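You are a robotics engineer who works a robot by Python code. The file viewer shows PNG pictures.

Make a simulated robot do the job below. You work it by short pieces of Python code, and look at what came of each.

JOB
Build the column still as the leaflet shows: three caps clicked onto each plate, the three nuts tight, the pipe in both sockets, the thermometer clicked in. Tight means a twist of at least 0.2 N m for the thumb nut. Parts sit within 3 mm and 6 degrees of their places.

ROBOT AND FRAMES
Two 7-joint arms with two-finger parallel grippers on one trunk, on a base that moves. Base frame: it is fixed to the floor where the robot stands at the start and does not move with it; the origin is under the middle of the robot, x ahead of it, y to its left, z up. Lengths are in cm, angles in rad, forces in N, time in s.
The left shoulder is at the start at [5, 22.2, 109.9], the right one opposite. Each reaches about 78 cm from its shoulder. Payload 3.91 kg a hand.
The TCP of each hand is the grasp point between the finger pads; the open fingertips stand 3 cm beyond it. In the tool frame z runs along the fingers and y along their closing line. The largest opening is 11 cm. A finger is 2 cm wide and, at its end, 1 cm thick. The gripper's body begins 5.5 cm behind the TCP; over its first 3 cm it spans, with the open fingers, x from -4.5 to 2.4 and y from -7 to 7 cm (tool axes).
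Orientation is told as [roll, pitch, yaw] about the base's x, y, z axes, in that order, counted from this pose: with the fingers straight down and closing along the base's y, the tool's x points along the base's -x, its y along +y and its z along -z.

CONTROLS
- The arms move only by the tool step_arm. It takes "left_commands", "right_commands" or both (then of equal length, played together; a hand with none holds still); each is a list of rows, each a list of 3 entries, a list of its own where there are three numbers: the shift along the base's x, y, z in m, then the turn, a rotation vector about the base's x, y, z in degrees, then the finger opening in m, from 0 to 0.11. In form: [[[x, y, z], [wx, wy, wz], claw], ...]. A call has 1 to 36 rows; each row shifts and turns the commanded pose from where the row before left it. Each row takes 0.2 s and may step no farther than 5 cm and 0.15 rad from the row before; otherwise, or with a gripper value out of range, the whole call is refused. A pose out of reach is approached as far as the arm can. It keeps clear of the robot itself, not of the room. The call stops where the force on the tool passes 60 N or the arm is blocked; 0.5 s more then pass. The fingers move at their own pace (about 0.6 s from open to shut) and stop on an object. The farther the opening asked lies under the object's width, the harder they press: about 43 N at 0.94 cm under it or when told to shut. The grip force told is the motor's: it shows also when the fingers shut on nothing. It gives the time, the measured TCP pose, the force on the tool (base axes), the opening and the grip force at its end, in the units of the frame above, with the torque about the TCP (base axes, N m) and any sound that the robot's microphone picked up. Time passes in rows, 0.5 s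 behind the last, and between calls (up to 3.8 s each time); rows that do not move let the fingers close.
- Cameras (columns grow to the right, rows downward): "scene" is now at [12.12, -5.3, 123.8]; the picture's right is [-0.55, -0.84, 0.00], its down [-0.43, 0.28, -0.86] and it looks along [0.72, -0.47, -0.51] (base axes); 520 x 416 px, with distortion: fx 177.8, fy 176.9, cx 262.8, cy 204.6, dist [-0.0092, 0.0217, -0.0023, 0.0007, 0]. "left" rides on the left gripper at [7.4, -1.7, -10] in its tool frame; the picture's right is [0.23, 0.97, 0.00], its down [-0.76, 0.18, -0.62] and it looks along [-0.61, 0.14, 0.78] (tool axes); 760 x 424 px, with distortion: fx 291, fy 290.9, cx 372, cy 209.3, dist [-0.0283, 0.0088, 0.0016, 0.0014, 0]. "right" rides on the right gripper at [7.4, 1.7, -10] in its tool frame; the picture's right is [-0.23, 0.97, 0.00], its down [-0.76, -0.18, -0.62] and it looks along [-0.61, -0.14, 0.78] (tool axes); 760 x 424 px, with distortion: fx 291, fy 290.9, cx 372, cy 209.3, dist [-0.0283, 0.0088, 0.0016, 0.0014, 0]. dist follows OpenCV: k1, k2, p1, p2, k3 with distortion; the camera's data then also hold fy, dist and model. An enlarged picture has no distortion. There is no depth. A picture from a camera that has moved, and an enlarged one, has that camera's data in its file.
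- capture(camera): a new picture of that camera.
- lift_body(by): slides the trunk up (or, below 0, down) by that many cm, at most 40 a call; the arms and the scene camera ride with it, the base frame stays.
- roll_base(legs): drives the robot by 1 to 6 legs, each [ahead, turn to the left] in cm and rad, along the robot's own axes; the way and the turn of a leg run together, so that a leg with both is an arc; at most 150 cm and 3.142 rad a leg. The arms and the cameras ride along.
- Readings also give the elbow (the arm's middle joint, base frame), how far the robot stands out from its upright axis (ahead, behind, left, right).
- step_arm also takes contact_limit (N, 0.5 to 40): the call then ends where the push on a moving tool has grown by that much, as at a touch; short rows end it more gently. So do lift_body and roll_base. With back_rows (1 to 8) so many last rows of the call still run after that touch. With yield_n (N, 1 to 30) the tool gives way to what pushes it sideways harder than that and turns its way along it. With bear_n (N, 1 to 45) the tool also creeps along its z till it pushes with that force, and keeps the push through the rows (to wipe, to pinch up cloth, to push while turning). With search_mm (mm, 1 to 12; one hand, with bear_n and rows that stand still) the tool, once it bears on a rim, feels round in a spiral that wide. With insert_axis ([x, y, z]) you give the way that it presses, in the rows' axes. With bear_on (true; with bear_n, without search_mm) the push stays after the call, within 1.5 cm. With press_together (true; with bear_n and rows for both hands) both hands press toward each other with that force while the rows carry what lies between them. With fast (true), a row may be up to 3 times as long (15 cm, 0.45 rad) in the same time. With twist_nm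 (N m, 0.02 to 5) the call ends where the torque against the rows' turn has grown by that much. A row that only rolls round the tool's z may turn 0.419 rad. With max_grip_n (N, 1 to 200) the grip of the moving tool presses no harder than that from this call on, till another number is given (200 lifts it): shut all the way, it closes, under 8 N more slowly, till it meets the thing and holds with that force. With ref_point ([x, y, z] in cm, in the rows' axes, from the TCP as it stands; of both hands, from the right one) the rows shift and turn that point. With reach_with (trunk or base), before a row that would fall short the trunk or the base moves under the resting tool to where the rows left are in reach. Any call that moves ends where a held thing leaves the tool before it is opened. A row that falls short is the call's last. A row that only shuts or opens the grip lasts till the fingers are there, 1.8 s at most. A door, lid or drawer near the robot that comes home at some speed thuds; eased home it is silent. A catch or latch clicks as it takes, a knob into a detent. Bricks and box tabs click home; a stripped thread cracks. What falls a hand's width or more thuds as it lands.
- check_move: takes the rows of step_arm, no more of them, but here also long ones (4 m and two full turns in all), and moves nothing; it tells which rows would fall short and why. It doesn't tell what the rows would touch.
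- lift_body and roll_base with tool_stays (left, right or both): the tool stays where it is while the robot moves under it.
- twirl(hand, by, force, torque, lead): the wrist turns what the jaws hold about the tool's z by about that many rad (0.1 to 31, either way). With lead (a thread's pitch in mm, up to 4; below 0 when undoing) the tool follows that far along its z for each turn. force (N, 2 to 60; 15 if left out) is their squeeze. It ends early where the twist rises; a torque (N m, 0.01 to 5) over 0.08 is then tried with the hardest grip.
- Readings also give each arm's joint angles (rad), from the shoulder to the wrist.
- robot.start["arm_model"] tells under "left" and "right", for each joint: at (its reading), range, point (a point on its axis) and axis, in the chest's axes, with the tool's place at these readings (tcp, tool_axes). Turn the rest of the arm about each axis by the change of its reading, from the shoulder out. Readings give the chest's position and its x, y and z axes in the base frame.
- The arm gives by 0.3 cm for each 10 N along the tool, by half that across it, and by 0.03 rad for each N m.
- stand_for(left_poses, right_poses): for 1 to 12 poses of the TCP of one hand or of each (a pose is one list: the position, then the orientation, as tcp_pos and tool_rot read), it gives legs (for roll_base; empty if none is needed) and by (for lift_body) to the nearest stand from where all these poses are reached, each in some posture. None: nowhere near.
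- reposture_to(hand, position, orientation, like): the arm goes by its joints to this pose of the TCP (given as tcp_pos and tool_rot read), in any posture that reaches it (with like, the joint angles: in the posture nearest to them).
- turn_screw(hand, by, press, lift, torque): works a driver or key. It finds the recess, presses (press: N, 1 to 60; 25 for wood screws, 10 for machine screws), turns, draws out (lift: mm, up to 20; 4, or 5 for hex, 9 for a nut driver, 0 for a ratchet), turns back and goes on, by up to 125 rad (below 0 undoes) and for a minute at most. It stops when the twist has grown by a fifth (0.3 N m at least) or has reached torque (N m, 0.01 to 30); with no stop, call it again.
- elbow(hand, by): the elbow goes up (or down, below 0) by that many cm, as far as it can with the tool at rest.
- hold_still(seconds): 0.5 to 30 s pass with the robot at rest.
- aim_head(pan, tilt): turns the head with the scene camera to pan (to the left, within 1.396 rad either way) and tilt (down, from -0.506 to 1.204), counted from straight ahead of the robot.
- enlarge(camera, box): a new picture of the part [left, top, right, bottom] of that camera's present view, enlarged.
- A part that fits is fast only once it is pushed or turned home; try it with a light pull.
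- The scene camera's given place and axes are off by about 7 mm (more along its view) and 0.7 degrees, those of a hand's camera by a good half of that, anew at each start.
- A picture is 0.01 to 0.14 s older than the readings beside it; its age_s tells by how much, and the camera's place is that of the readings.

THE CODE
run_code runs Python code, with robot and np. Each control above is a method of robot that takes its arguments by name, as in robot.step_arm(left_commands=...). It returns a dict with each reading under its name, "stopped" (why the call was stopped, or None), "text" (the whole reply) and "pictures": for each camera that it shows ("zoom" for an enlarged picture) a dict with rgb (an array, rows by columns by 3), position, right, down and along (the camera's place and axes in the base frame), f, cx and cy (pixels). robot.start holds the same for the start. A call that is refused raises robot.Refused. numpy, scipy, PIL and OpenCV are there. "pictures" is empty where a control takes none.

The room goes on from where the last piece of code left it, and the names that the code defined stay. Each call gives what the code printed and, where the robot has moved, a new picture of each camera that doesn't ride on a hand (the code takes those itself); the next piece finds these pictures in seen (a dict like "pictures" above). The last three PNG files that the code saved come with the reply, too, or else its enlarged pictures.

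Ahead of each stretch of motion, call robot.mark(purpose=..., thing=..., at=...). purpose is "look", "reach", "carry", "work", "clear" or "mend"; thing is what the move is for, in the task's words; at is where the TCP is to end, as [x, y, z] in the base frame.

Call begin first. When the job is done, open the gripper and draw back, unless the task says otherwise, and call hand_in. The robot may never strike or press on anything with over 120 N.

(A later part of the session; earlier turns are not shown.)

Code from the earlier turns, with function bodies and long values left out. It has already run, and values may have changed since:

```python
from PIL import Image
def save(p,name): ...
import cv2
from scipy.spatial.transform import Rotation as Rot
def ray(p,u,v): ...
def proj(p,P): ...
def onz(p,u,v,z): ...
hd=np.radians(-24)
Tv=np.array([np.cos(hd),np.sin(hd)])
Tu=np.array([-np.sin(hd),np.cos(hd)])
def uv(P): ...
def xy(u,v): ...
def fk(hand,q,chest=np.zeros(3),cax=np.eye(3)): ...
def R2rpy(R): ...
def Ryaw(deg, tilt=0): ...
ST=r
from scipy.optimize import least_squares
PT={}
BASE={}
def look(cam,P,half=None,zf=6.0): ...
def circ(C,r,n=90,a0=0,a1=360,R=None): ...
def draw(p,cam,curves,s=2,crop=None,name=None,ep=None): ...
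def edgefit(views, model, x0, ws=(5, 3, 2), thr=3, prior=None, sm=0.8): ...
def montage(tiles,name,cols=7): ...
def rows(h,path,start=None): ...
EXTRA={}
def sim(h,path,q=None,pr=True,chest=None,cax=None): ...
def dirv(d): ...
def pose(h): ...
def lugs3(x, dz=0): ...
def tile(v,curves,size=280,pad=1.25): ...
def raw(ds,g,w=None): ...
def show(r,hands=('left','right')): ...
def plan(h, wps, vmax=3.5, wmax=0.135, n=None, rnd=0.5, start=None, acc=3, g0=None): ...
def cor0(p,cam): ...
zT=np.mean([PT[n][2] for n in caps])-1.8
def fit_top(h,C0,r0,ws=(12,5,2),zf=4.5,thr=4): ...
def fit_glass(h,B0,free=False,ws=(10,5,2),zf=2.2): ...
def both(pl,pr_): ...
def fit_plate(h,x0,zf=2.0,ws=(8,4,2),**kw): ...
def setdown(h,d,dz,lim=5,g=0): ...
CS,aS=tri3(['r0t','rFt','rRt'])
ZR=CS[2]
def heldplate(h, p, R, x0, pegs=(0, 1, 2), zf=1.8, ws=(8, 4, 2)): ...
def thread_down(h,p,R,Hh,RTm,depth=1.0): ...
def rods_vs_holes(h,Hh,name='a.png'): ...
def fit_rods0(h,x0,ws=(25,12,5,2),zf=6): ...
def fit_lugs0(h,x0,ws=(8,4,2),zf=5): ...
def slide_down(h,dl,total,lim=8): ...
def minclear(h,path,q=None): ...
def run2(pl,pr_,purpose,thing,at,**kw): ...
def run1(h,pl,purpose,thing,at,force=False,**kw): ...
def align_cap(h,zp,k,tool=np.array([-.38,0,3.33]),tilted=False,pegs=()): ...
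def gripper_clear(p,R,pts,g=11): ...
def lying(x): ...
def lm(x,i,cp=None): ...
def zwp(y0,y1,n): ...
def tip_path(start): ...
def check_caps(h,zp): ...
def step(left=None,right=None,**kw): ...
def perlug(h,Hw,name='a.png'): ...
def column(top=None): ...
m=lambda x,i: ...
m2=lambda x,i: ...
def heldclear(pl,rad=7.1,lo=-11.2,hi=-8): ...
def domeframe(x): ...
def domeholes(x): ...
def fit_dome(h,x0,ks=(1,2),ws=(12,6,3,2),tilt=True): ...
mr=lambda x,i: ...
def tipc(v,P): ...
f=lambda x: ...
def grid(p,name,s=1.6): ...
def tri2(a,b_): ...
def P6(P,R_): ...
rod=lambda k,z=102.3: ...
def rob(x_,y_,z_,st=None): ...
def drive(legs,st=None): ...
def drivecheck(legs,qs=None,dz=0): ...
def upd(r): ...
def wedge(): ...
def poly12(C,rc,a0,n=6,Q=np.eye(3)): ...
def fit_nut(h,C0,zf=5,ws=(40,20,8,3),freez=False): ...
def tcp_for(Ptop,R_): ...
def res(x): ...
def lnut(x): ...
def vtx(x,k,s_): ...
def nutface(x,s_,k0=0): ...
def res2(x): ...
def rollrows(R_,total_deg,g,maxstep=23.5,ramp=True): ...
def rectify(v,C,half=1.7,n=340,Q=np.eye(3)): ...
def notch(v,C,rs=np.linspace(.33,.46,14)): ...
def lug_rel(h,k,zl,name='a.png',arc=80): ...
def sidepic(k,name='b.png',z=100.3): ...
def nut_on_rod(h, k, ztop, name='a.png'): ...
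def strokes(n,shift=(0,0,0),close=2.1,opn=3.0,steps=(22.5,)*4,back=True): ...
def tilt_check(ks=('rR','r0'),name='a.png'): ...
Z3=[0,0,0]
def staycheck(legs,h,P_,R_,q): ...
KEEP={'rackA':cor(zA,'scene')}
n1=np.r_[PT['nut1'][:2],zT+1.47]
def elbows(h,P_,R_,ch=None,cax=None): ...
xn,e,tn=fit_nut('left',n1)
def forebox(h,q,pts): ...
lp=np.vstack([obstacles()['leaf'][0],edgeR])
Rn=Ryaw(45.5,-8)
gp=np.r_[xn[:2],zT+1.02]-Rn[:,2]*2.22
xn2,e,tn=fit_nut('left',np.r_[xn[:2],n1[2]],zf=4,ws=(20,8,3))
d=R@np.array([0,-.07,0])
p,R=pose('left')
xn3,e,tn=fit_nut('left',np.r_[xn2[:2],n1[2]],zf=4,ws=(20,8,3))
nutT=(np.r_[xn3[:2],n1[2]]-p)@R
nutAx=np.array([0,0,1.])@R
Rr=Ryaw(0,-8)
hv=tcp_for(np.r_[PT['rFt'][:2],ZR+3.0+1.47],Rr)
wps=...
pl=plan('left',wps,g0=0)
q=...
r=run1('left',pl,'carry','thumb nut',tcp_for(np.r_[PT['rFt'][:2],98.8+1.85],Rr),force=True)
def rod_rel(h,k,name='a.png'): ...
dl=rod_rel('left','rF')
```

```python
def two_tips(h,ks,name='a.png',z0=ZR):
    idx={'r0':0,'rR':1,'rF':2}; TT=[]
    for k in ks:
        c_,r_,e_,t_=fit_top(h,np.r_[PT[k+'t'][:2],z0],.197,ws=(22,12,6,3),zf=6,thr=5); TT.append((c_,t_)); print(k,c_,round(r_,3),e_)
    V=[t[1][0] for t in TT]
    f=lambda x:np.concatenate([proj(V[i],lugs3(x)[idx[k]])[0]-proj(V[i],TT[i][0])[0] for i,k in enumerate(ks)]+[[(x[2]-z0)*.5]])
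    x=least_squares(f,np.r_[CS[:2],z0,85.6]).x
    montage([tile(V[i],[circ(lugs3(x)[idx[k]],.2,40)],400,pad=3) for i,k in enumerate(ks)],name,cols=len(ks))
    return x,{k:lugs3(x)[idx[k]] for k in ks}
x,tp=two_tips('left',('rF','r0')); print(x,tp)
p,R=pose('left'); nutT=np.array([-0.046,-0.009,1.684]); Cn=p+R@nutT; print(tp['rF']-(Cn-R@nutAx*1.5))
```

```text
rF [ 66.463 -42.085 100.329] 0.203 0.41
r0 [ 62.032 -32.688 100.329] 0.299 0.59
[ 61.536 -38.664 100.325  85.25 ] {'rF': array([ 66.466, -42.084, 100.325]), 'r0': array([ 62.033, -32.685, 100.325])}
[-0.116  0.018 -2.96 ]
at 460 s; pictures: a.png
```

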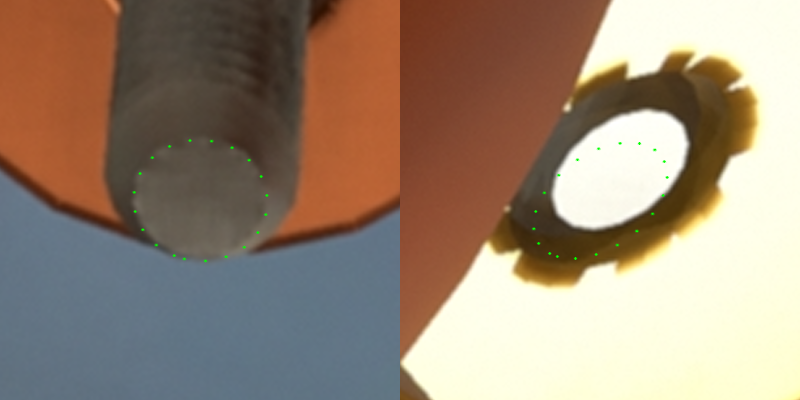

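```python
def two_tips(h,ks,name='a.png',z0=ZR,init=None):
    idx={'r0':0,'rR':1,'rF':2}; V=[];C=[]
    for k in ks:
        P0=np.r_[(init or {}).get(k,PT[k+'t'])[:2],z0]; v=cor0(look(h,P0,zf=6),h); best=None
        for dx in (-.12,0,.12):
            for dy in (-.12,0,.12):
                x,e,n=edgefit([v],lambda x,i:[circ([x[0],x[1],z0],.2,40)],P0[:2]+[dx,dy],ws=(6,3,2),thr=4)
                sc=e+(40-n)*.05
                if best is None or sc<best[0]: best=(sc,x,e,n)
        V.append(v); C.append(np.r_[best[1],z0]); print(k,best)
    f=lambda x:np.concatenate([proj(V[i],lugs3(x)[idx[k]])[0]-proj(V[i],C[i])[0] for i,k in enumerate(ks)]+[[(x[2]-z0)*.5]])
    x=least_squares(f,np.r_[CS[:2],z0,85.6]).x
    montage([tile(V[i],[circ(lugs3(x)[idx[k]],.2,40)],400,pad=3) for i,k in enumerate(ks)],name,cols=len(ks))
    return x,{k:lugs3(x)[idx[k]] for k in ks}
x,tp=two_tips('left',('rF','r0'),init={'rF':tp['rF'],'r0':tp['r0']+[-.1,0,0]}); print(x,tp)
dl=tp['rF']-(Cn-R@nutAx*1.5); print(dl)
```

```text
rF (0.51, array([ 66.461, -42.084]), 0.41, 38)
r0 (0.25, array([ 61.925, -32.701]), 0.25, 40)
[ 61.474 -38.716 100.371  85.802] {'rF': array([ 66.437, -42.088, 100.371]), 'r0': array([ 61.913, -32.732, 100.371])}
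[-0.145  0.014 -2.914]
at 460 s; pictures: a.png
```

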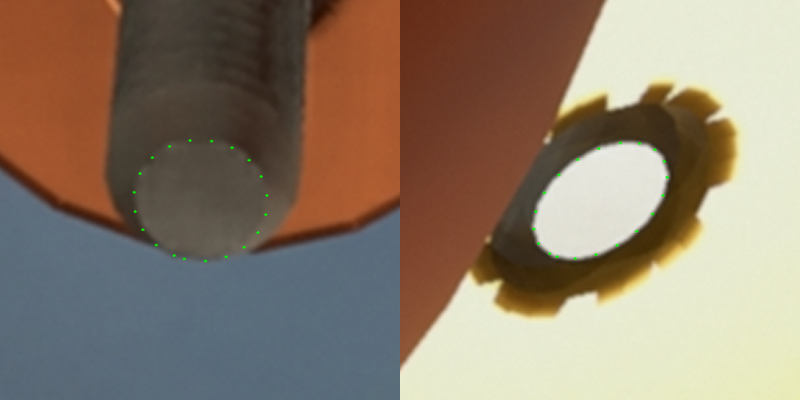

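```python
z0=ST['left_tcp_pos'][2]
ks=[.3,.6,.65,.55,.35,.2]
rw=raw([(dl[0]*.5*(i<2),dl[1]*.5*(i<2),-k) for i,k in enumerate(ks)],0)+raw([(0,0,-.12)]*4+[(0,0,-.2)]*5+[(0,0,-.1)]*3,0)
r=step(left=rw,contact_limit=4); show(r,['left']); print('down',z0-r['left_tcp_pos'][2])
p,R=pose('left'); save(look('left',np.r_[PT['rFt'][:2],100],zf=3),'b.png')
nb=p+R@nutT; print(nb); lug_rel('left','rF',98.82)
```

```text
left tcp [66.31, -42.21, 102.32] rot [ 0.   -7.85  0.34] F [1.1, 0.1, -0.8] T [0.05, -0.05, 0.02] gap 2.41 gf 42.8 
   q [2.426, 1.025, -1.895, 1.981, -1.129, 1.857, -1.028] elbow [77.42, -17.89, 113.92]
['time_s: 464.6', "stopped in row 18 (left hand): the force on the tool changed by as much as was asked; the commanded pose now lies on the row's line, as far along as the tool got"] chest z 101.52
down 4.0800000000000125
[ 66.473 -42.025 100.731]
lug-nut [-0.002 -0.021] in tool [ 0.002 -0.021 -0.   ] 0.78 0.44
at 465 s; pictures: scene, b.png, a.png
```

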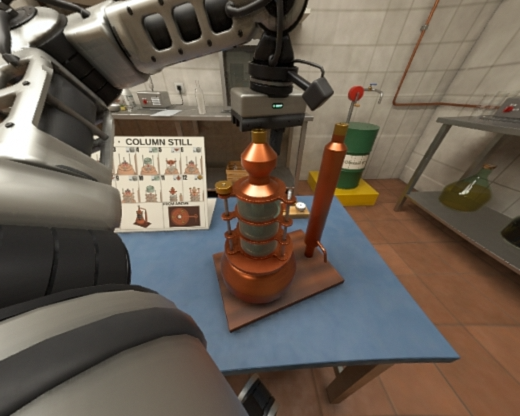

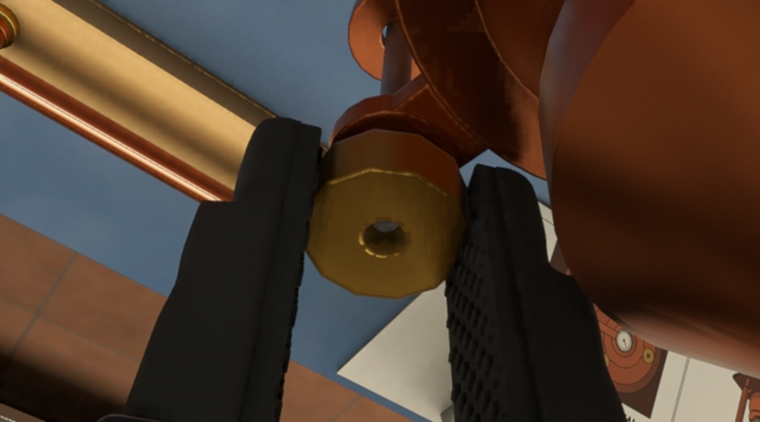

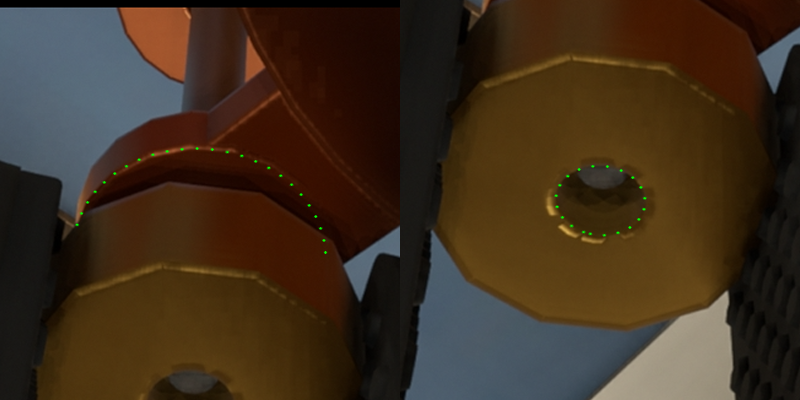

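```python
R1=Ryaw(0.3); tp_=np.r_[nb[:2],nb[2]+1.75]
pl=[(p,R,.031)]+[(p+(tp_-p)*s_,Rot.from_rotvec(s_*Rot.from_matrix(R1@R.T).as_rotvec()).as_matrix()@R,.031) for s_ in (.4,.8,1)]
robot.mark(purpose='work',thing='thumb nut',at=[float(x) for x in tp_-[0,0,.35]])
r=step(left=rows('left',pl,start=(p,R))); show(r,['left'])
def nutstate(h,dz=1.8,name='a.png'):
    p,R=pose(h); C0=np.r_[p[:2],p[2]-dz]; v=cor0(look(h,C0,zf=4.5),h)
    x,e,n=edgefit([v],lambda x,i:[circ([x[0],x[1],C0[2]],1.33,80)],C0[:2],ws=(30,15,8),thr=4); best=None
    for a0 in (0,7.5,15,22.5):
        mm=lambda x,i:poly12([x[0],x[1],C0[2]],x[3],x[2])
        x2,e,n=edgefit([v],mm,np.r_[x,a0,1.35],ws=(6,4,2),thr=4)
        if best is None or e<best[1]: best=(x2,e)
    x2=best[0]; Ct=np.r_[x2[:2],C0[2]]
    im=rectify(v,Ct,.6,n=400); cv2.circle(im,(200,200),int(.335/.6*200),(0,255,0),1); cv2.circle(im,(200,200),int(.2/.6*200),(0,255,0),1)
    Image.fromarray(np.hstack([tile(v,mm(x2,0),400,pad=1.4),im])).save(name)
    cd=(v['position']-Ct); print('nut-tcp',(Ct-p).round(3),'tool',((Ct-p)@R).round(3),'r',x2[3].round(3),'ang',(x2[2]%30).round(1),best[1],'cam dir',np.degrees(np.arctan2(cd[1],cd[0])).round(0),'tan',(np.hypot(cd[0],cd[1])/cd[2]).round(2))
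    return Ct-p
d=nutstate('left',1.75)
```

```text
left tcp [66.49, -42.19, 102.52] rot [-0.17 -0.17  0.34] F [-0.4, -0.6, -1.0] T [0.0, 0.02, -0.01] gap 3.09 gf 0.0 
   q [2.4, 1.072, -1.874, 1.925, -1.059, 1.84, -1.08] elbow [77.91, -16.86, 113.04]
['time_s: 466.1'] chest z 101.53
nut-tcp [-0.04  -0.026 -1.75 ] tool [ 0.044 -0.022  1.75 ] r 1.346 ang 7.7 0.21 cam dir -168.0 tan 0.62
at 466 s; pictures: scene, a.png
```

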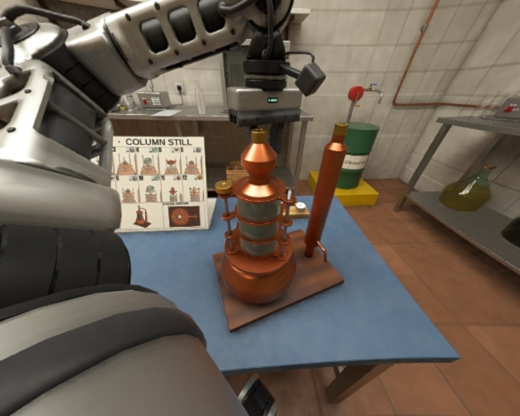

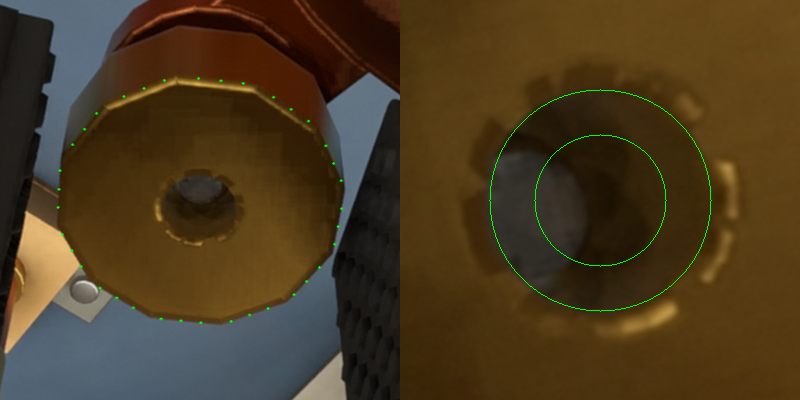

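```python
rw=raw([(-.03,-.02,0)],3.0)+[[Z3,Z3,.021]]+raw([(0,0,-.06)],2.1)+[[Z3,[0,0,-19.93],.021]]*4+[[Z3,Z3,.03]]+[[Z3,[0,0,22.5],.03]]*4+strokes(2)
r=step(left=rw,twist_nm=0.12); show(r,['left']); d=nutstate('left',1.77)
```

```text
left tcp [66.53, -42.21, 102.42] rot [ 0.11 -0.11 10.77] F [-0.4, -0.2, 0.6] T [-0.02, 0.01, -0.02] gap 3.01 gf 0.1 
   q [2.419, 1.065, -1.901, 1.92, -1.051, 1.834, -0.904] elbow [77.83, -17.0, 113.03]
['time_s: 474.8'] chest z 101.43
nut-tcp [ 0.006  0.056 -1.77 ] tool [-0.011  0.049  1.77 ] r 1.326 ang 23.2 0.35 cam dir -157.0 tan 0.63
at 475 s; pictures: scene, a.png
```

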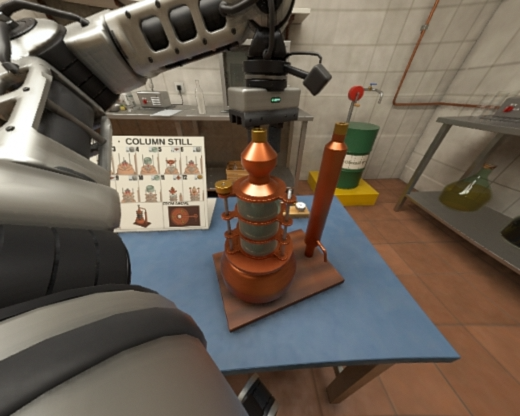

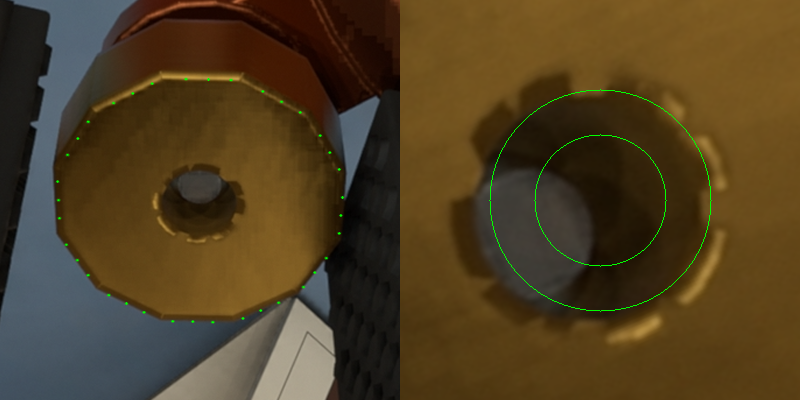

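```python
for i in range(3):
    r=step(left=strokes(3,(0,.02*(i==0),-.075)),twist_nm=0.12); print(r['stopped'],r['left_tcp_pos'])
    if r['stopped']: break
d=nutstate('left',1.77); tilt_check(('rR','r0'),'b.png')
```

```text
None [66.56, -42.17, 102.38]
None [66.44, -42.16, 102.21]
None [66.62, -42.23, 102.25]
nut-tcp [-0.005  0.008 -1.77 ] tool [0.005 0.006 1.77 ] r 1.34 ang 16.0 0.34 cam dir -157.0 tan 0.62
rR dome above nominal 0.021 [-0.022 -0.015]
r0 dome above nominal 0.051 [ 0.003 -0.037]
at 500 s; pictures: scene, a.png, b.png
```

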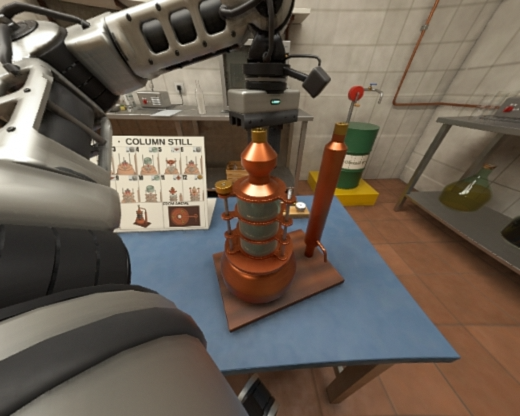

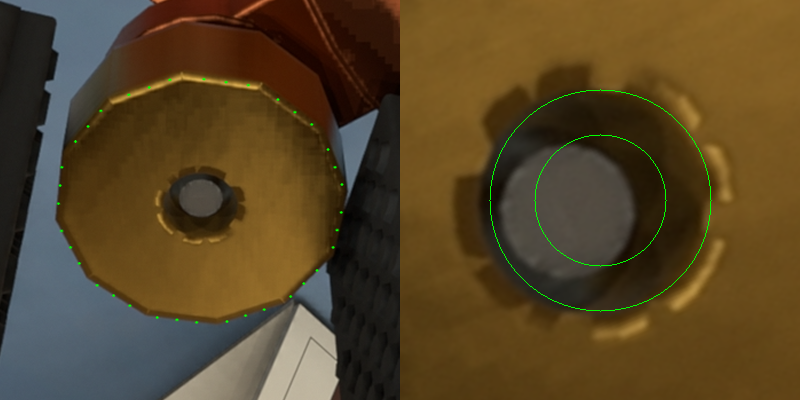

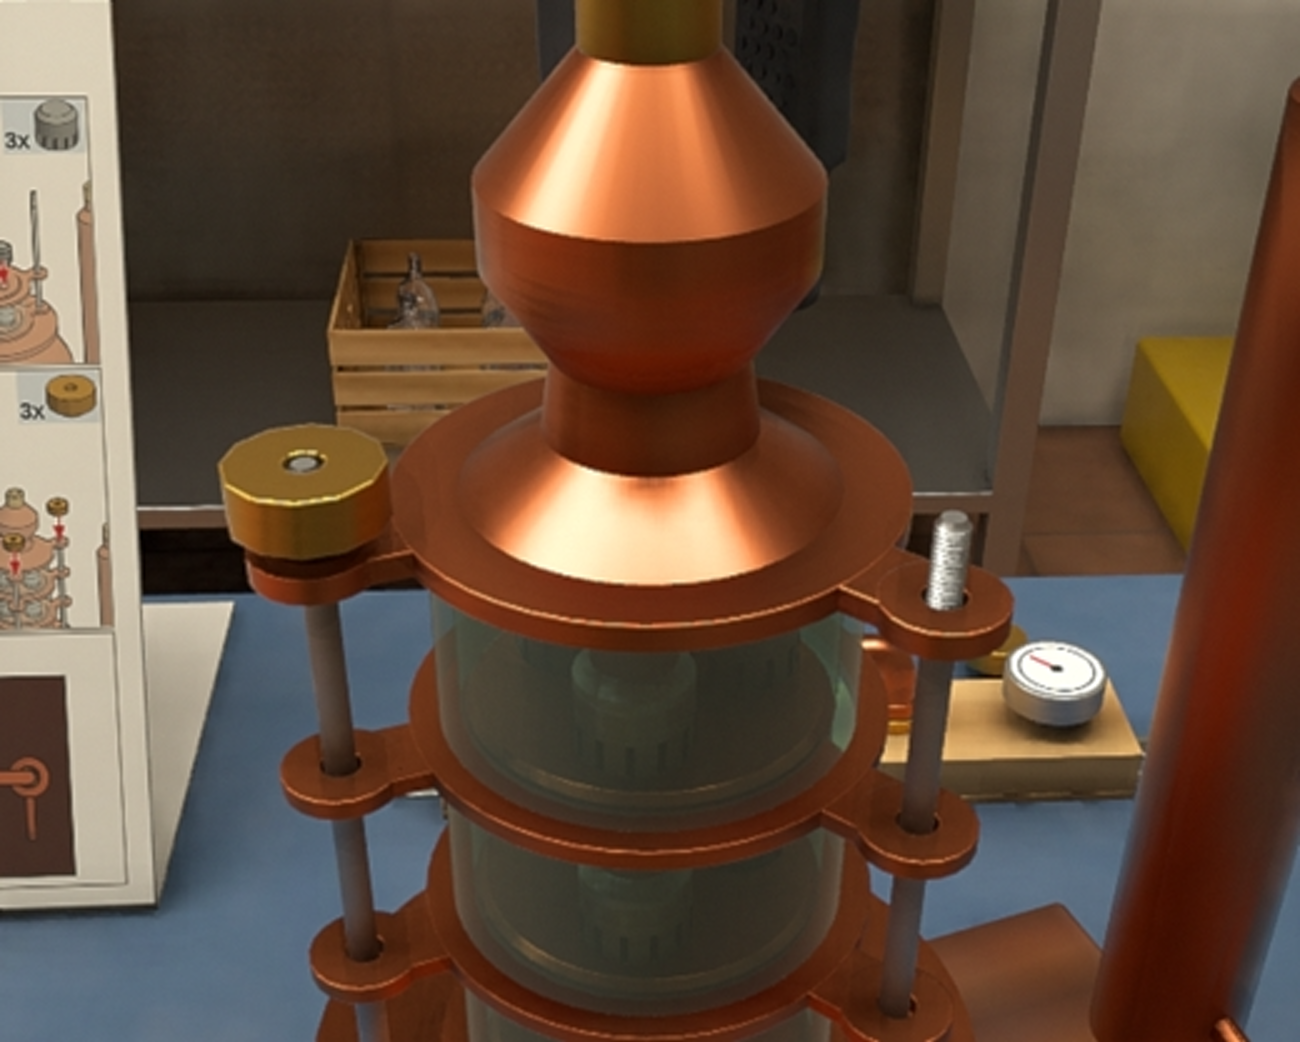

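```python
r=step(left=strokes(3,(0,0,-.06)),twist_nm=0.1); show(r,['left'])
d=nutstate('left',1.79); tilt_check(('rR','r0'),'b.png')
```

```text
left tcp [66.61, -42.13, 102.09] rot [ -0.06   0.11 -60.45] F [0.5, 0.4, 0.9] T [-0.04, 0.02, -0.07] gap 2.44 gf 15.3 
   q [2.253, 1.093, -1.712, 1.934, -1.1, 1.89, -2.107] elbow [78.36, -17.89, 111.45]
['time_s: 504.7', 'stopped in row 16 (left hand): the torque grew by the amount asked; the commanded pose is now the measured one'] chest z 101.75
nut-tcp [ 0.056 -0.069 -1.79 ] tool [-0.092  0.015  1.79 ] r 1.332 ang 21.8 0.13 cam dir 131.0 tan 0.62
rR dome above nominal 0.017 [-0.004 -0.015]
r0 dome above nominal 0.045 [ 0.001 -0.044]
at 505 s; pictures: scene, a.png, b.png
```

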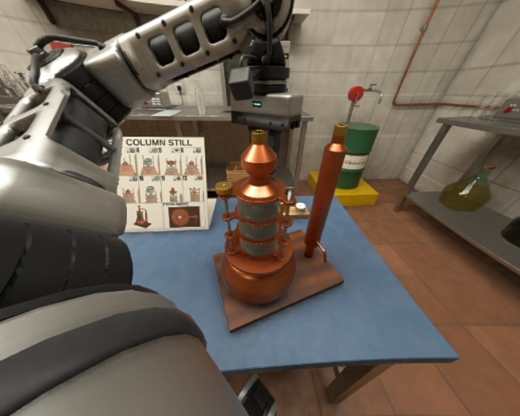

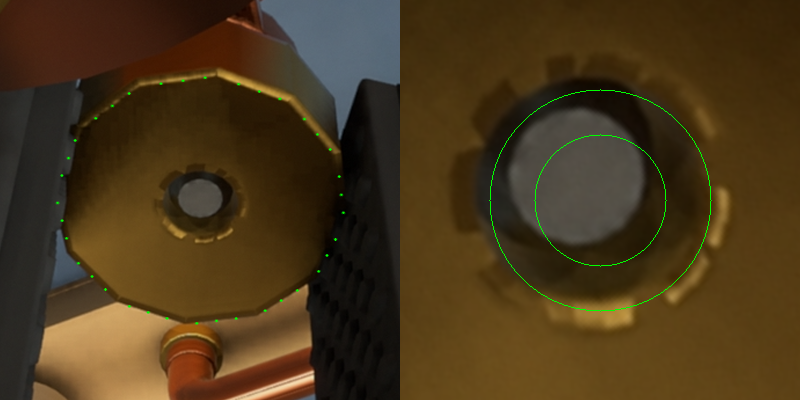

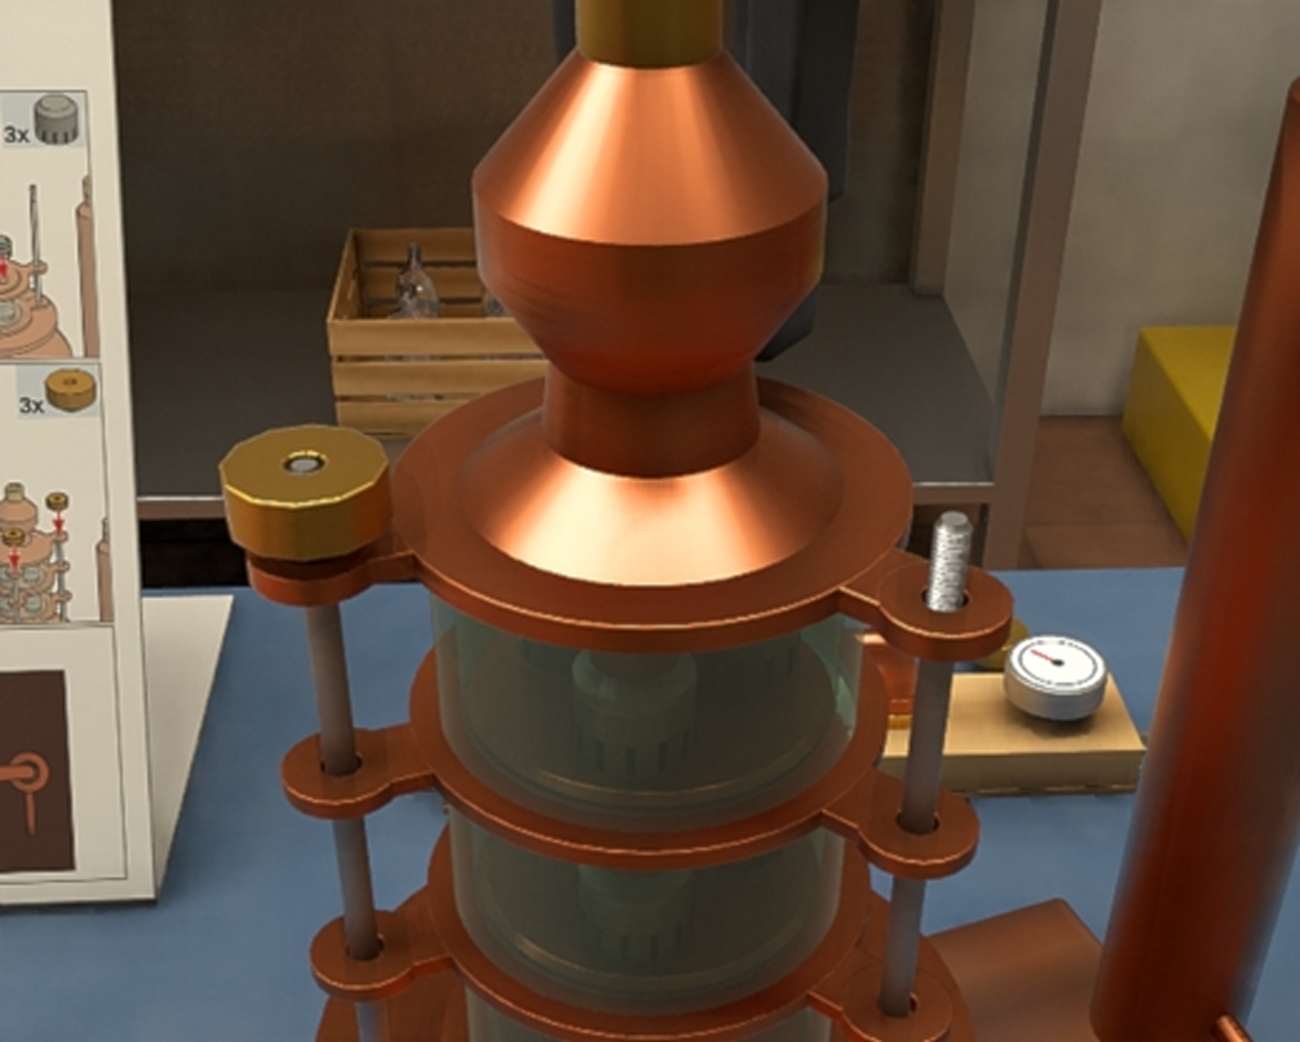

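```python
rw=[[Z3,Z3,0.0]]+[[Z3,[0,0,-2.0],0.0]]*10+[[Z3,Z3,0.0]]*2
r=step(left=rw,twist_nm=0.35); show(r,['left'])
d=nutstate('left',1.79); tilt_check(('rR','r0'),'b.png')
```

```text
left tcp [66.61, -42.13, 102.09] rot [  0.06   0.06 -80.1 ] F [-0.5, -0.6, 0.4] T [-0.04, 0.0, 0.16] gap 2.42 gf 41.1 
   q [2.231, 1.094, -1.688, 1.937, -1.107, 1.895, -2.445] elbow [78.65, -17.9, 111.06]
['time_s: 507.7', 'left_mean force: [-0.15, -0.34, 0.09]', 'right_mean force: [-0.16, -0.28, -0.05]'] chest z 101.81
nut-tcp [ 0.033 -0.077 -1.79 ] tool [-0.085  0.021  1.79 ] r 1.326 ang 2.1 0.34 cam dir 112.0 tan 0.62
rR dome above nominal 0.025 [-0.007 -0.023]
r0 dome above nominal 0.051 [ 0.004 -0.047]
at 508 s; pictures: scene, a.png, b.png
```

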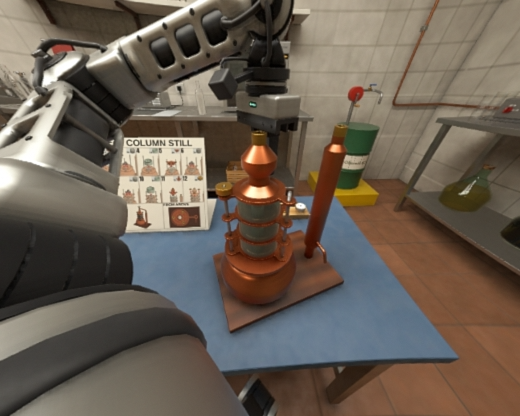

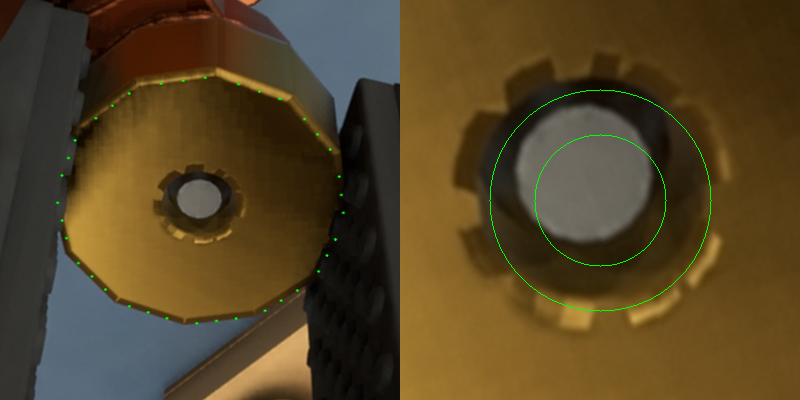

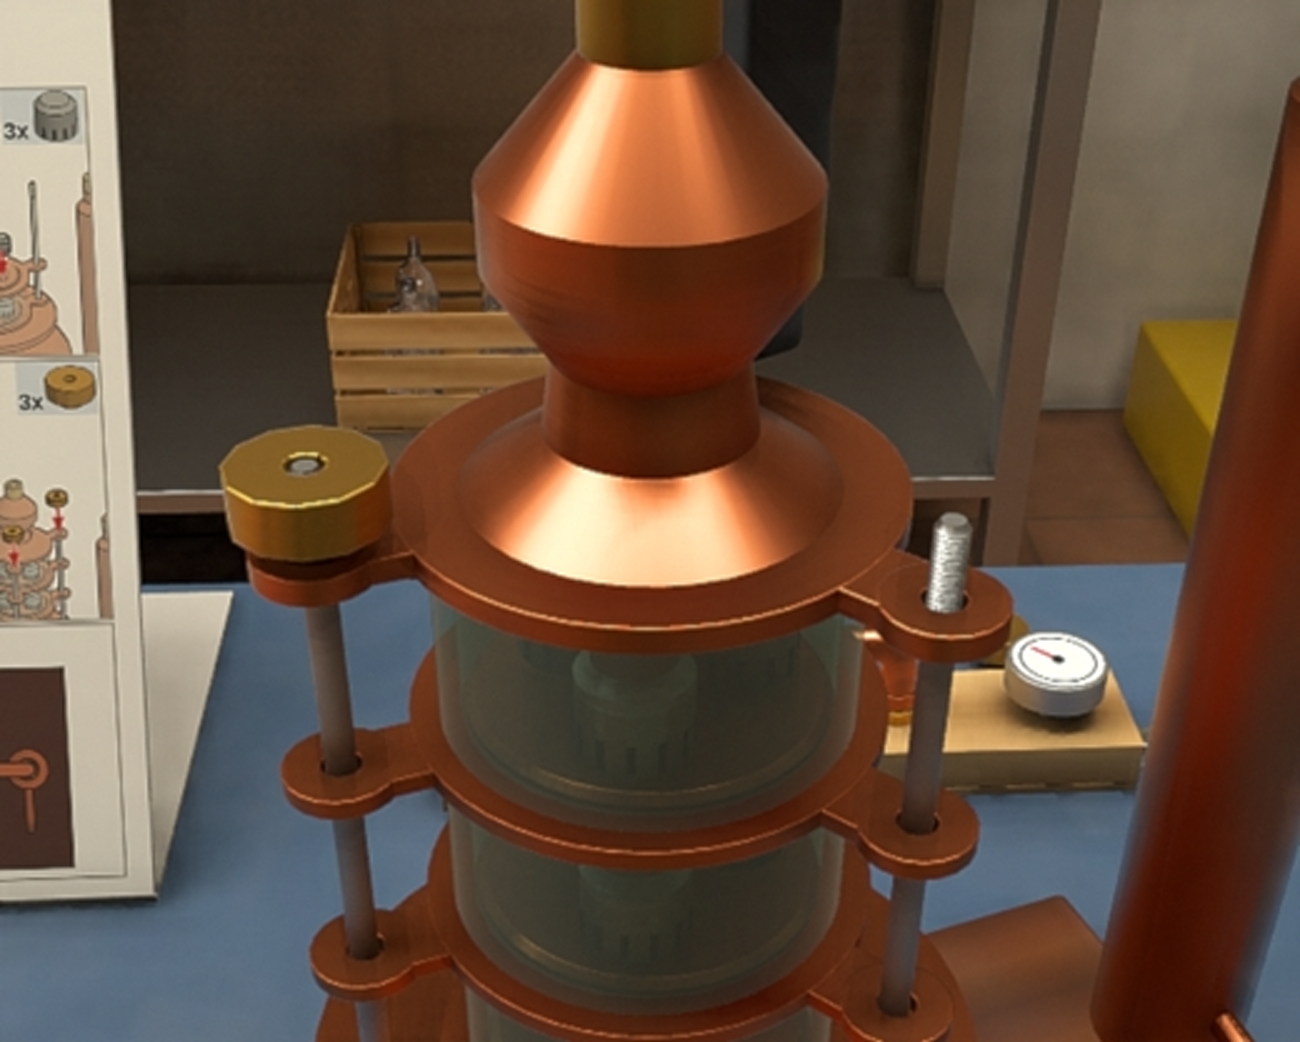

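```python
r=step(left=[[Z3,Z3,.03]]+[[Z3,[0,0,22.5],.03]]*4+[[Z3,Z3,0.0]]); show(r,['left'])
r=step(left=[[Z3,[0,0,-3.75],0.0]]*24+[[Z3,Z3,0.0]]*2,twist_nm=0.33); show(r,['left'])
d=nutstate('left',1.79); tilt_check(('rR','r0'),'b.png')
```

```text
left tcp [66.58, -42.13, 102.09] rot [0.11 0.   9.8 ] F [-0.7, -0.6, -0.1] T [-0.03, -0.03, 0.04] gap 2.42 gf 43.0 
   q [2.351, 1.082, -1.833, 1.934, -1.073, 1.847, -0.902] elbow [78.04, -17.04, 112.31]
['time_s: 509.9'] chest z 101.65
left tcp [66.6, -42.09, 102.07] rot [  0.06   0.06 -80.04] F [0.6, 3.2, 0.6] T [0.01, 0.02, 0.01] gap 2.42 gf 42.9 
   q [2.22, 1.094, -1.674, 1.939, -1.11, 1.902, -2.442] elbow [78.45, -18.04, 110.94]
['time_s: 515.2', 'left_mean force: [1.44, 2.62, -0.01]', 'right_mean force: [0.21, 0.03, -0.11]'] chest z 101.74
nut-tcp [ 0.047 -0.112 -1.79 ] tool [-0.117  0.024  1.79 ] r 1.327 ang 1.9 0.36 cam dir 112.0 tan 0.63
rR dome above nominal 0.026 [-0.01  -0.005]
r0 dome above nominal 0.006 [ 0.006 -0.046]
at 515 s; pictures: scene, a.png, b.png
```

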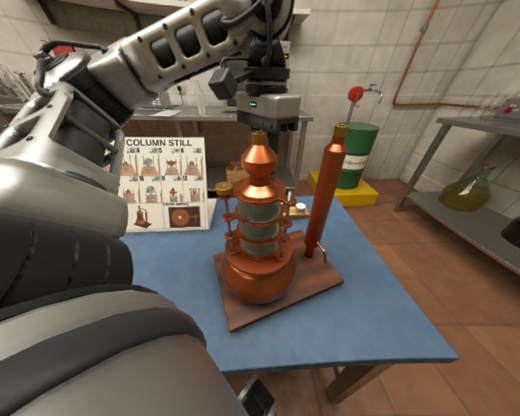

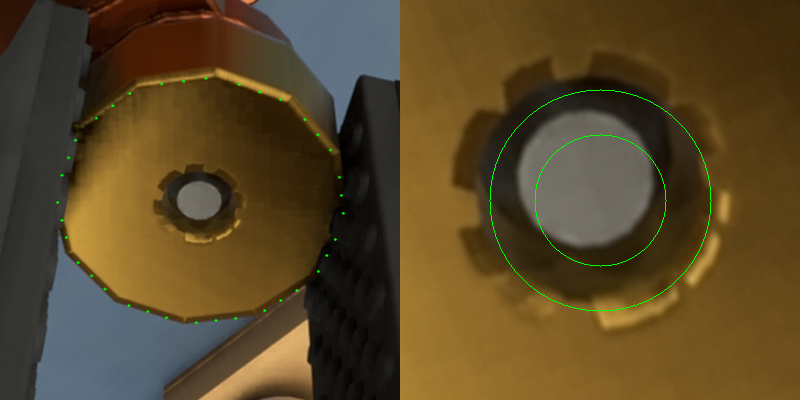

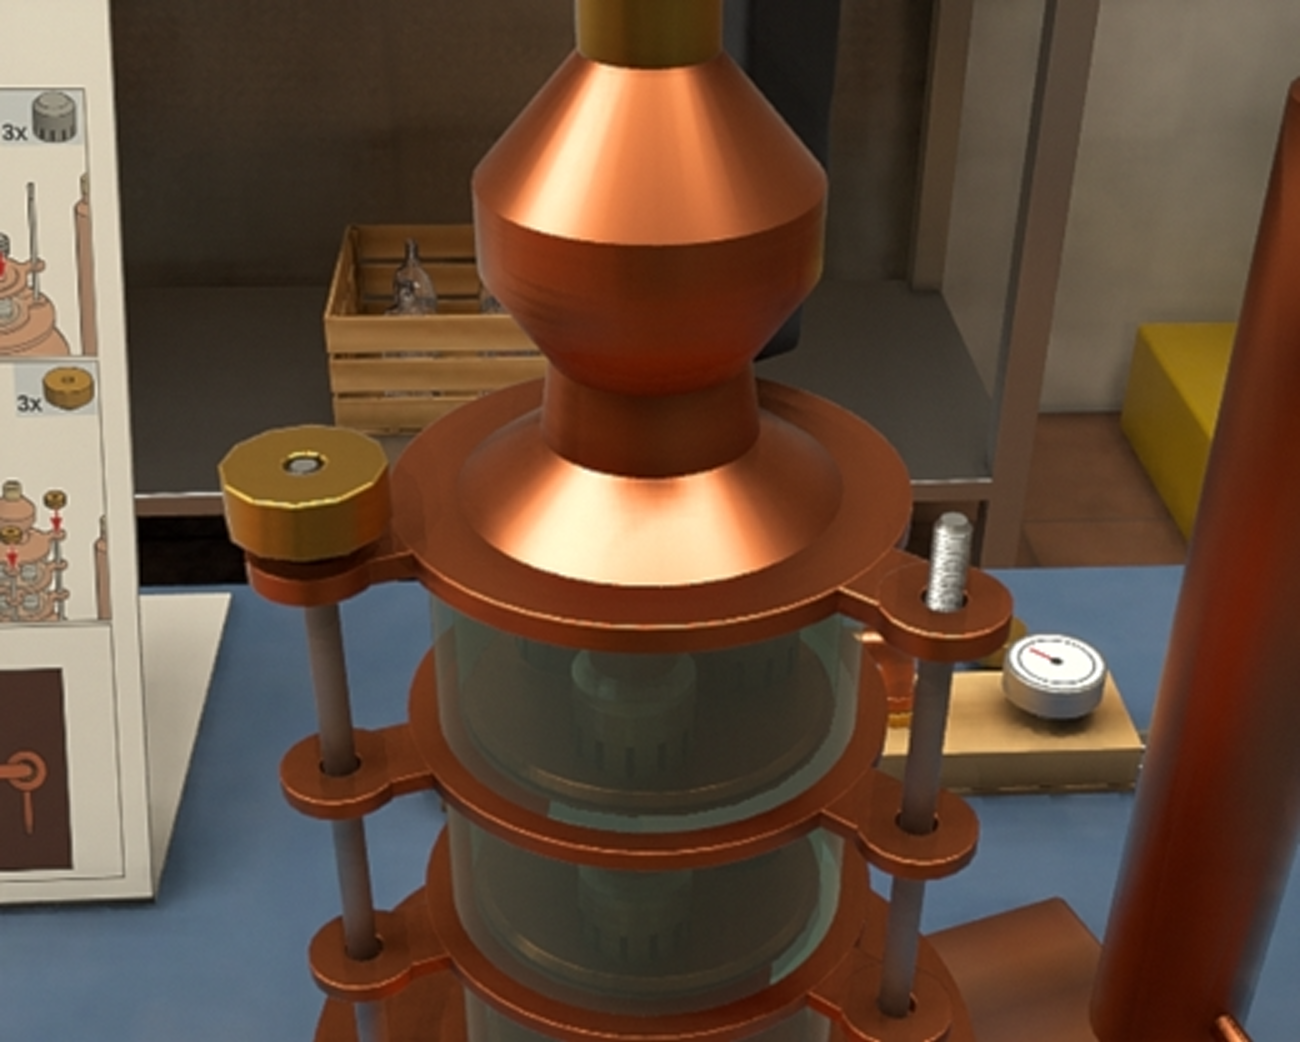

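```python
zc=KEEP['rackA']; Tt=PT['pipet'].copy(); dp=dirv(-113.5); nrm=np.cross(dp,[0,0,1.])
def onplane(v,px,P0,n_):
    o,d=ray(v,*px); return o+d*((P0-o)@n_)/(d@n_)
T_top=onz(zc,358/2.4,507/2.4,Tt[2]); print('T top',T_top,Tt)
for nm,px in [('T collar top',(383,683)),('T collar bot',(384,698)),('elbow collar top',(783,481)),('elbow collar bot',(783,494)),('tube a',(450,556)),('tube b',(700,441)),('therm',(915,366))]:
    P_=onplane(zc,np.array(px)/2.4,T_top,nrm); print(nm,round((P_-T_top)@dp,2),round(P_[2],2))
print(np.linalg.norm((PT['condt']-PT['domet'])[:2]),PT['condt'])
# right arm from the next stand
def chest_at(u,v_,hdeg):
    h_=hd+np.radians(hdeg); return np.r_[xy(u,v_),101.7],[[np.cos(h_),np.sin(h_),0],[-np.sin(h_),np.cos(h_),0],[0,0,1]]
ch,cax=chest_at(39.3,-22.1,15)
q=np.array(ST['right_joint angles']); t,Rt,Pj,A=fk('right',q,ch,cax); print(uv(t),t[2],np.degrees(R2rpy(Rt)))
Rn=Ryaw(160,15); g2=np.r_[PT['nut2'][:2],zT+1]-Rn[:,2]*2.2
def seg(P0,R0,wps,g=3): return plan('right',wps,start=(P0,R0),g0=g)
s1=seg(t,Rt,[(np.r_[xy(9,32),86],Ryaw(165,8),3.6),(g2+[0,0,4],Rn,3.6),(g2,Rn,3.6)]); q=sim('right',s1,q=q,chest=ch,cax=cax)
hR=np.r_[PT['rRt'][:2],106.4]
s2=seg(g2,Rn,[(g2+[0,0,4],Rn,0),(np.r_[xy(8,30),90],Ryaw(190,15),0),(np.r_[xy(12,10),103],Ryaw(225,15),0),(hR,Ryaw(245,15),0)]); q=sim('right',s2,q=q,chest=ch,cax=cax)
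for k,y0 in (('rR',250.6),('rF',370.6),('r0',130.6)):
    q_=q
    for yw in (205,(205+y0)/2,y0,y0-45,y0-90):
        q_=sim('right',[(np.r_[PT[k+'t'][:2],102.1],Ryaw(yw),.03)],q=q_,chest=ch,cax=cax,pr=False); t,Rt,Pj,A=fk('right',q_,ch,cax)
        if yw<=y0 and yw in (y0,y0-90): print(k,yw,q_.round(2),uv(Pj[3]).round(0),Pj[3][2].round(0),np.degrees(Rot.from_matrix(Rt@Ryaw(yw).T).magnitude()).round(1))
```

```text
T top [ 86.576 -44.389  80.168] [ 86.405 -44.399  80.168]
T collar top -0.03 74.52
T collar bot -0.06 74.04
elbow collar top 14.84 74.68
elbow collar bot 14.81 74.22
tube a 2.59 77.46
tube b 11.65 77.43
therm 20.76 76.52
15.217575090064178 [ 60.557 -53.881 107.874]
[ 6.513 13.061] 94.81906017596447 [  0.025  -0.274 179.84 ]
right rows 17 ikerr 0.0015 qend [ 1.421  0.65  -1.577  0.814 -1.689  1.174  0.385] elbow [ 50.791 -62.121  97.964] 
  qmin [ 1.421  0.65  -1.577  0.814 -1.689  1.174  0.364] qmax [ 1.826  1.727 -1.336  2.188 -1.307  1.987  0.482] 
  close: {('cond', 'fore'): (2.3, 16), ('pipe', 'body'): (2.2, 16), ('pipe', 'fing'): (3.8, 16), ('pipe', 'bump'): (3.5, 16), ('therm', 'body'): (3.4, 16), ('therm', 'fing'): (1.1, 12), ('therm', 'bump'): (2.9, 16)}
right rows 24 ikerr 0.0001 qend [ 1.992  0.949 -1.189  2.032 -0.964  1.803 -0.002] elbow [ 42.099 -67.527 110.083] 
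  qmin [ 1.431  0.655 -1.577  0.822 -1.689  1.185 -0.183] qmax [ 1.997  1.66  -1.14   2.201 -0.915  1.964  0.402] 
  close: {('cond', 'fore'): (2.4, 0), ('cond', 'body'): (3.6, 20), ('rods', 'fing'): (2.6, 22), ('pipe', 'body'): (2.6, 0), ('pipe', 'bump'): (3.8, 0), ('therm', 'fing'): (1.7, 3), ('therm', 'bump'): (3.4, 0), ('dome', 'fing'): (1.3, 23)}
rR 250.6 [ 1.96  0.84 -1.29  2.07 -1.04  1.92 -0.02] [ 4. 13.] 110.0 0.0
rR 160.6 [ 2.16  0.86 -1.53  2.07 -0.99  1.8   1.47] [ 3. 11.] 113.0 0.0
rF 370.6 [ 1.84  0.66 -1.29  1.67 -1.29  1.99 -2.38] [ 9. 16.] 109.0 0.0
rF 280.6 [ 1.95  0.68 -1.44  1.67 -1.22  1.9  -0.84] [ 8. 15.] 111.0 0.0
r0 130.6 [ 2.21  0.51 -1.68  1.81 -0.98  1.65  2.  ] [12. 13.] 118.0 0.0
r0 40.599999999999994 [ 2.86  0.14 -2.51  1.81 -0.3   1.2   2.98] [19. -1.] 130.0 0.0
at 515 s; pictures: none, as the robot has not moved
```

```python
EXTRA['nutF']=(circ(np.r_[PT['rFt'][:2],100],1.3,12),0.0)
p,R=pose('left'); Tax=np.array([86.49,-44.39,77.45]); Gp=Tax+8.3*dp
Rg=Ryaw(66.5,25); gp=Gp-Rg[:,2]*1.2; hv=gp+[0,0,5.0]
wps=[(p+[0,0,3.2],R,3.3,1.4),(p+np.r_[7*Tv+1*Tu,3.0],Ryaw(-50),3.4,3),(np.r_[xy(35,38),96],Ryaw(10,12),3.4,3.5),(hv+[0,0,3],Ryaw(55,22),3.4,3),(hv,Rg,3.4,2)]
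pl=[(p,R,.032)]+plan('left',wps,g0=3.2,wmax=.145,acc=2); q=sim('left',pl); sim('left',[(gp,Rg,.03)],q=q)
print(np.round([np.linalg.norm(x[1]) for x in rows('left',pl)],1)); print(robot.check_move(left_commands=rows('left',pl))['text'][:300])
```

```text
left rows 24 ikerr 0.0001 qend [ 1.854  1.232 -1.978  1.47  -1.2    1.085 -0.657] elbow [ 79.913 -16.306 104.226] 
  qmin [ 1.854  1.063 -1.978  1.353 -1.2    1.085 -2.459] qmax [ 2.269  1.232 -1.652  1.941 -1.08   1.985 -0.657] 
  close: {('rods', 'fing'): (1.3, 2), ('pipe', 'fing'): (2.4, 23), ('dome', 'body'): (0.6, 0), ('dome', 'fing'): (0.2, 0), ('dome', 'bump'): (3.5, 0), ('nutF', 'fing'): (0.3, 1)}
left rows 1 ikerr 0.0 qend [ 1.749  1.212 -2.01   1.449 -1.187  0.956 -0.703] elbow [ 79.968 -17.039 103.041] 
  qmin [ 1.749  1.212 -2.01   1.449 -1.187  0.956 -0.703] qmax [ 1.749  1.212 -2.01   1.449 -1.187  0.956 -0.703] 
  close: {('pipe', 'body'): (3.6, 0), ('pipe', 'fing'): (0.5, 0), ('pipe', 'bump'): (1.7, 0)}
[0.  0.  0.  0.  5.1 8.  8.  8.  8.  8.  8.  8.  8.  8.  8.  8.  8.  8.  8.  8.  8.  7.8 5.7 1.9]
every row is in reach
at 515 s; pictures: scene
```

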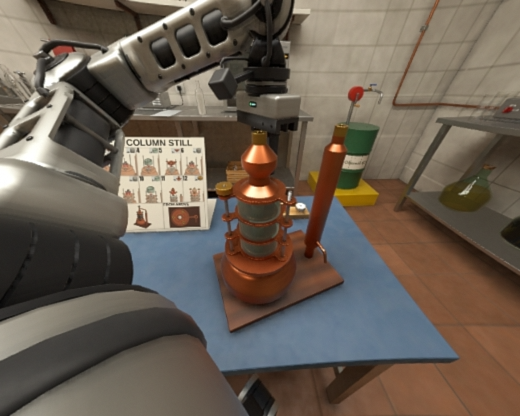

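```python
pl=[(P_,R_,.03 if i<5 else g) for i,(P_,R_,g) in enumerate(pl)]
r=run1('left',pl,'reach','pipe',gp,force=True)
save(BASE['left'],'a.png')
```

```text
left 24 {('rods', 'fing'): (1.2, 2), ('pipe', 'fing'): (2.4, 23), ('dome', 'body'): (0.6, 0), ('dome', 'fing'): (0.3, 1), ('nutF', 'fing'): (0.2, 1)} q [ 1.854  1.232 -1.978  1.47  -1.2    1.085 -0.657] elbow [ 79.913 -16.306 104.226]
every row is in reach
left tcp [83.4, -51.74, 83.48] rot [-0.11 25.38 66.18] F [-0.5, 0.8, 0.8] T [0.0, 0.03, 0.0] gap 3.44 gf 0.0 
   q [1.89, 1.222, -2.035, 1.464, -1.175, 1.061, -0.672] elbow [79.57, -16.31, 104.78]
['time_s: 520.7'] chest z 101.77
at 521 s; pictures: scene, a.png
```

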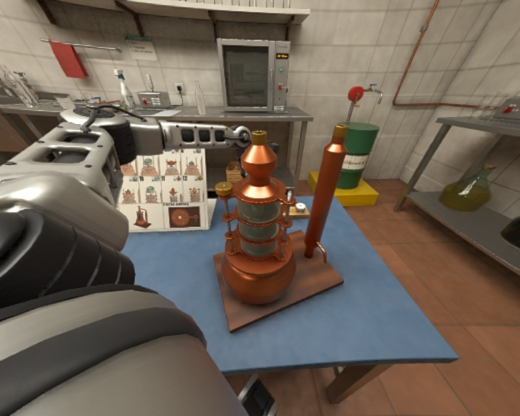

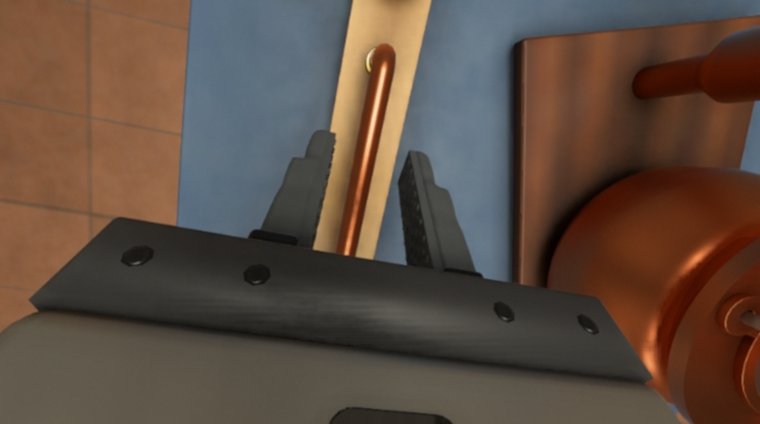

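```python
def tube_sil(v,P0,d,r_,s0,s1,n=40):
    out=[]; w_=np.cross(d,np.array(v['position'])-P0); w_/=np.linalg.norm(w_)
    for sg in (-1,1): out.append(P0+np.linspace(s0,s1,n)[:,None]*d+sg*r_*w_)
    return out
def fit_tube(h,P0,ang,s0,s1,zf=2.0,ws=(12,6,3),freer=True):
    v=cor0(look(h,P0+dirv(ang)*(s0+s1)/2,zf=zf),h)
    mm=lambda x,i:tube_sil(v,P0+x[0]*dirv(ang+90),dirv(x[1]),x[2],s0,s1)
    x,e,n=edgefit([v],mm,[0,ang,.62],ws=ws,thr=5); return P0+x[0]*dirv(ang+90),x[1],x[2],e,(v,mm(x,0))
p,R=pose('left')
Pt,ang,rt,e,tt=fit_tube('left',Gp,-113.5,-5,4.5); print(Pt,ang,rt,e,(Pt-p)@R)
Ec=np.r_[(Tax+14.95*dp)[:2],74.6]; ze=look('left',Ec,zf=6); grid(ze,'b.png')
draw(tt[0],'left',[],s=1); montage([tile(tt[0],tt[1],600,pad=1.3)],'a.png',cols=1)
```

```text
[ 83.087 -51.961  77.45 ] -112.74758071174232 0.659667131357006 0.22 [-1.987  0.09   5.542]
at 521 s; pictures: b.png, a.png
```

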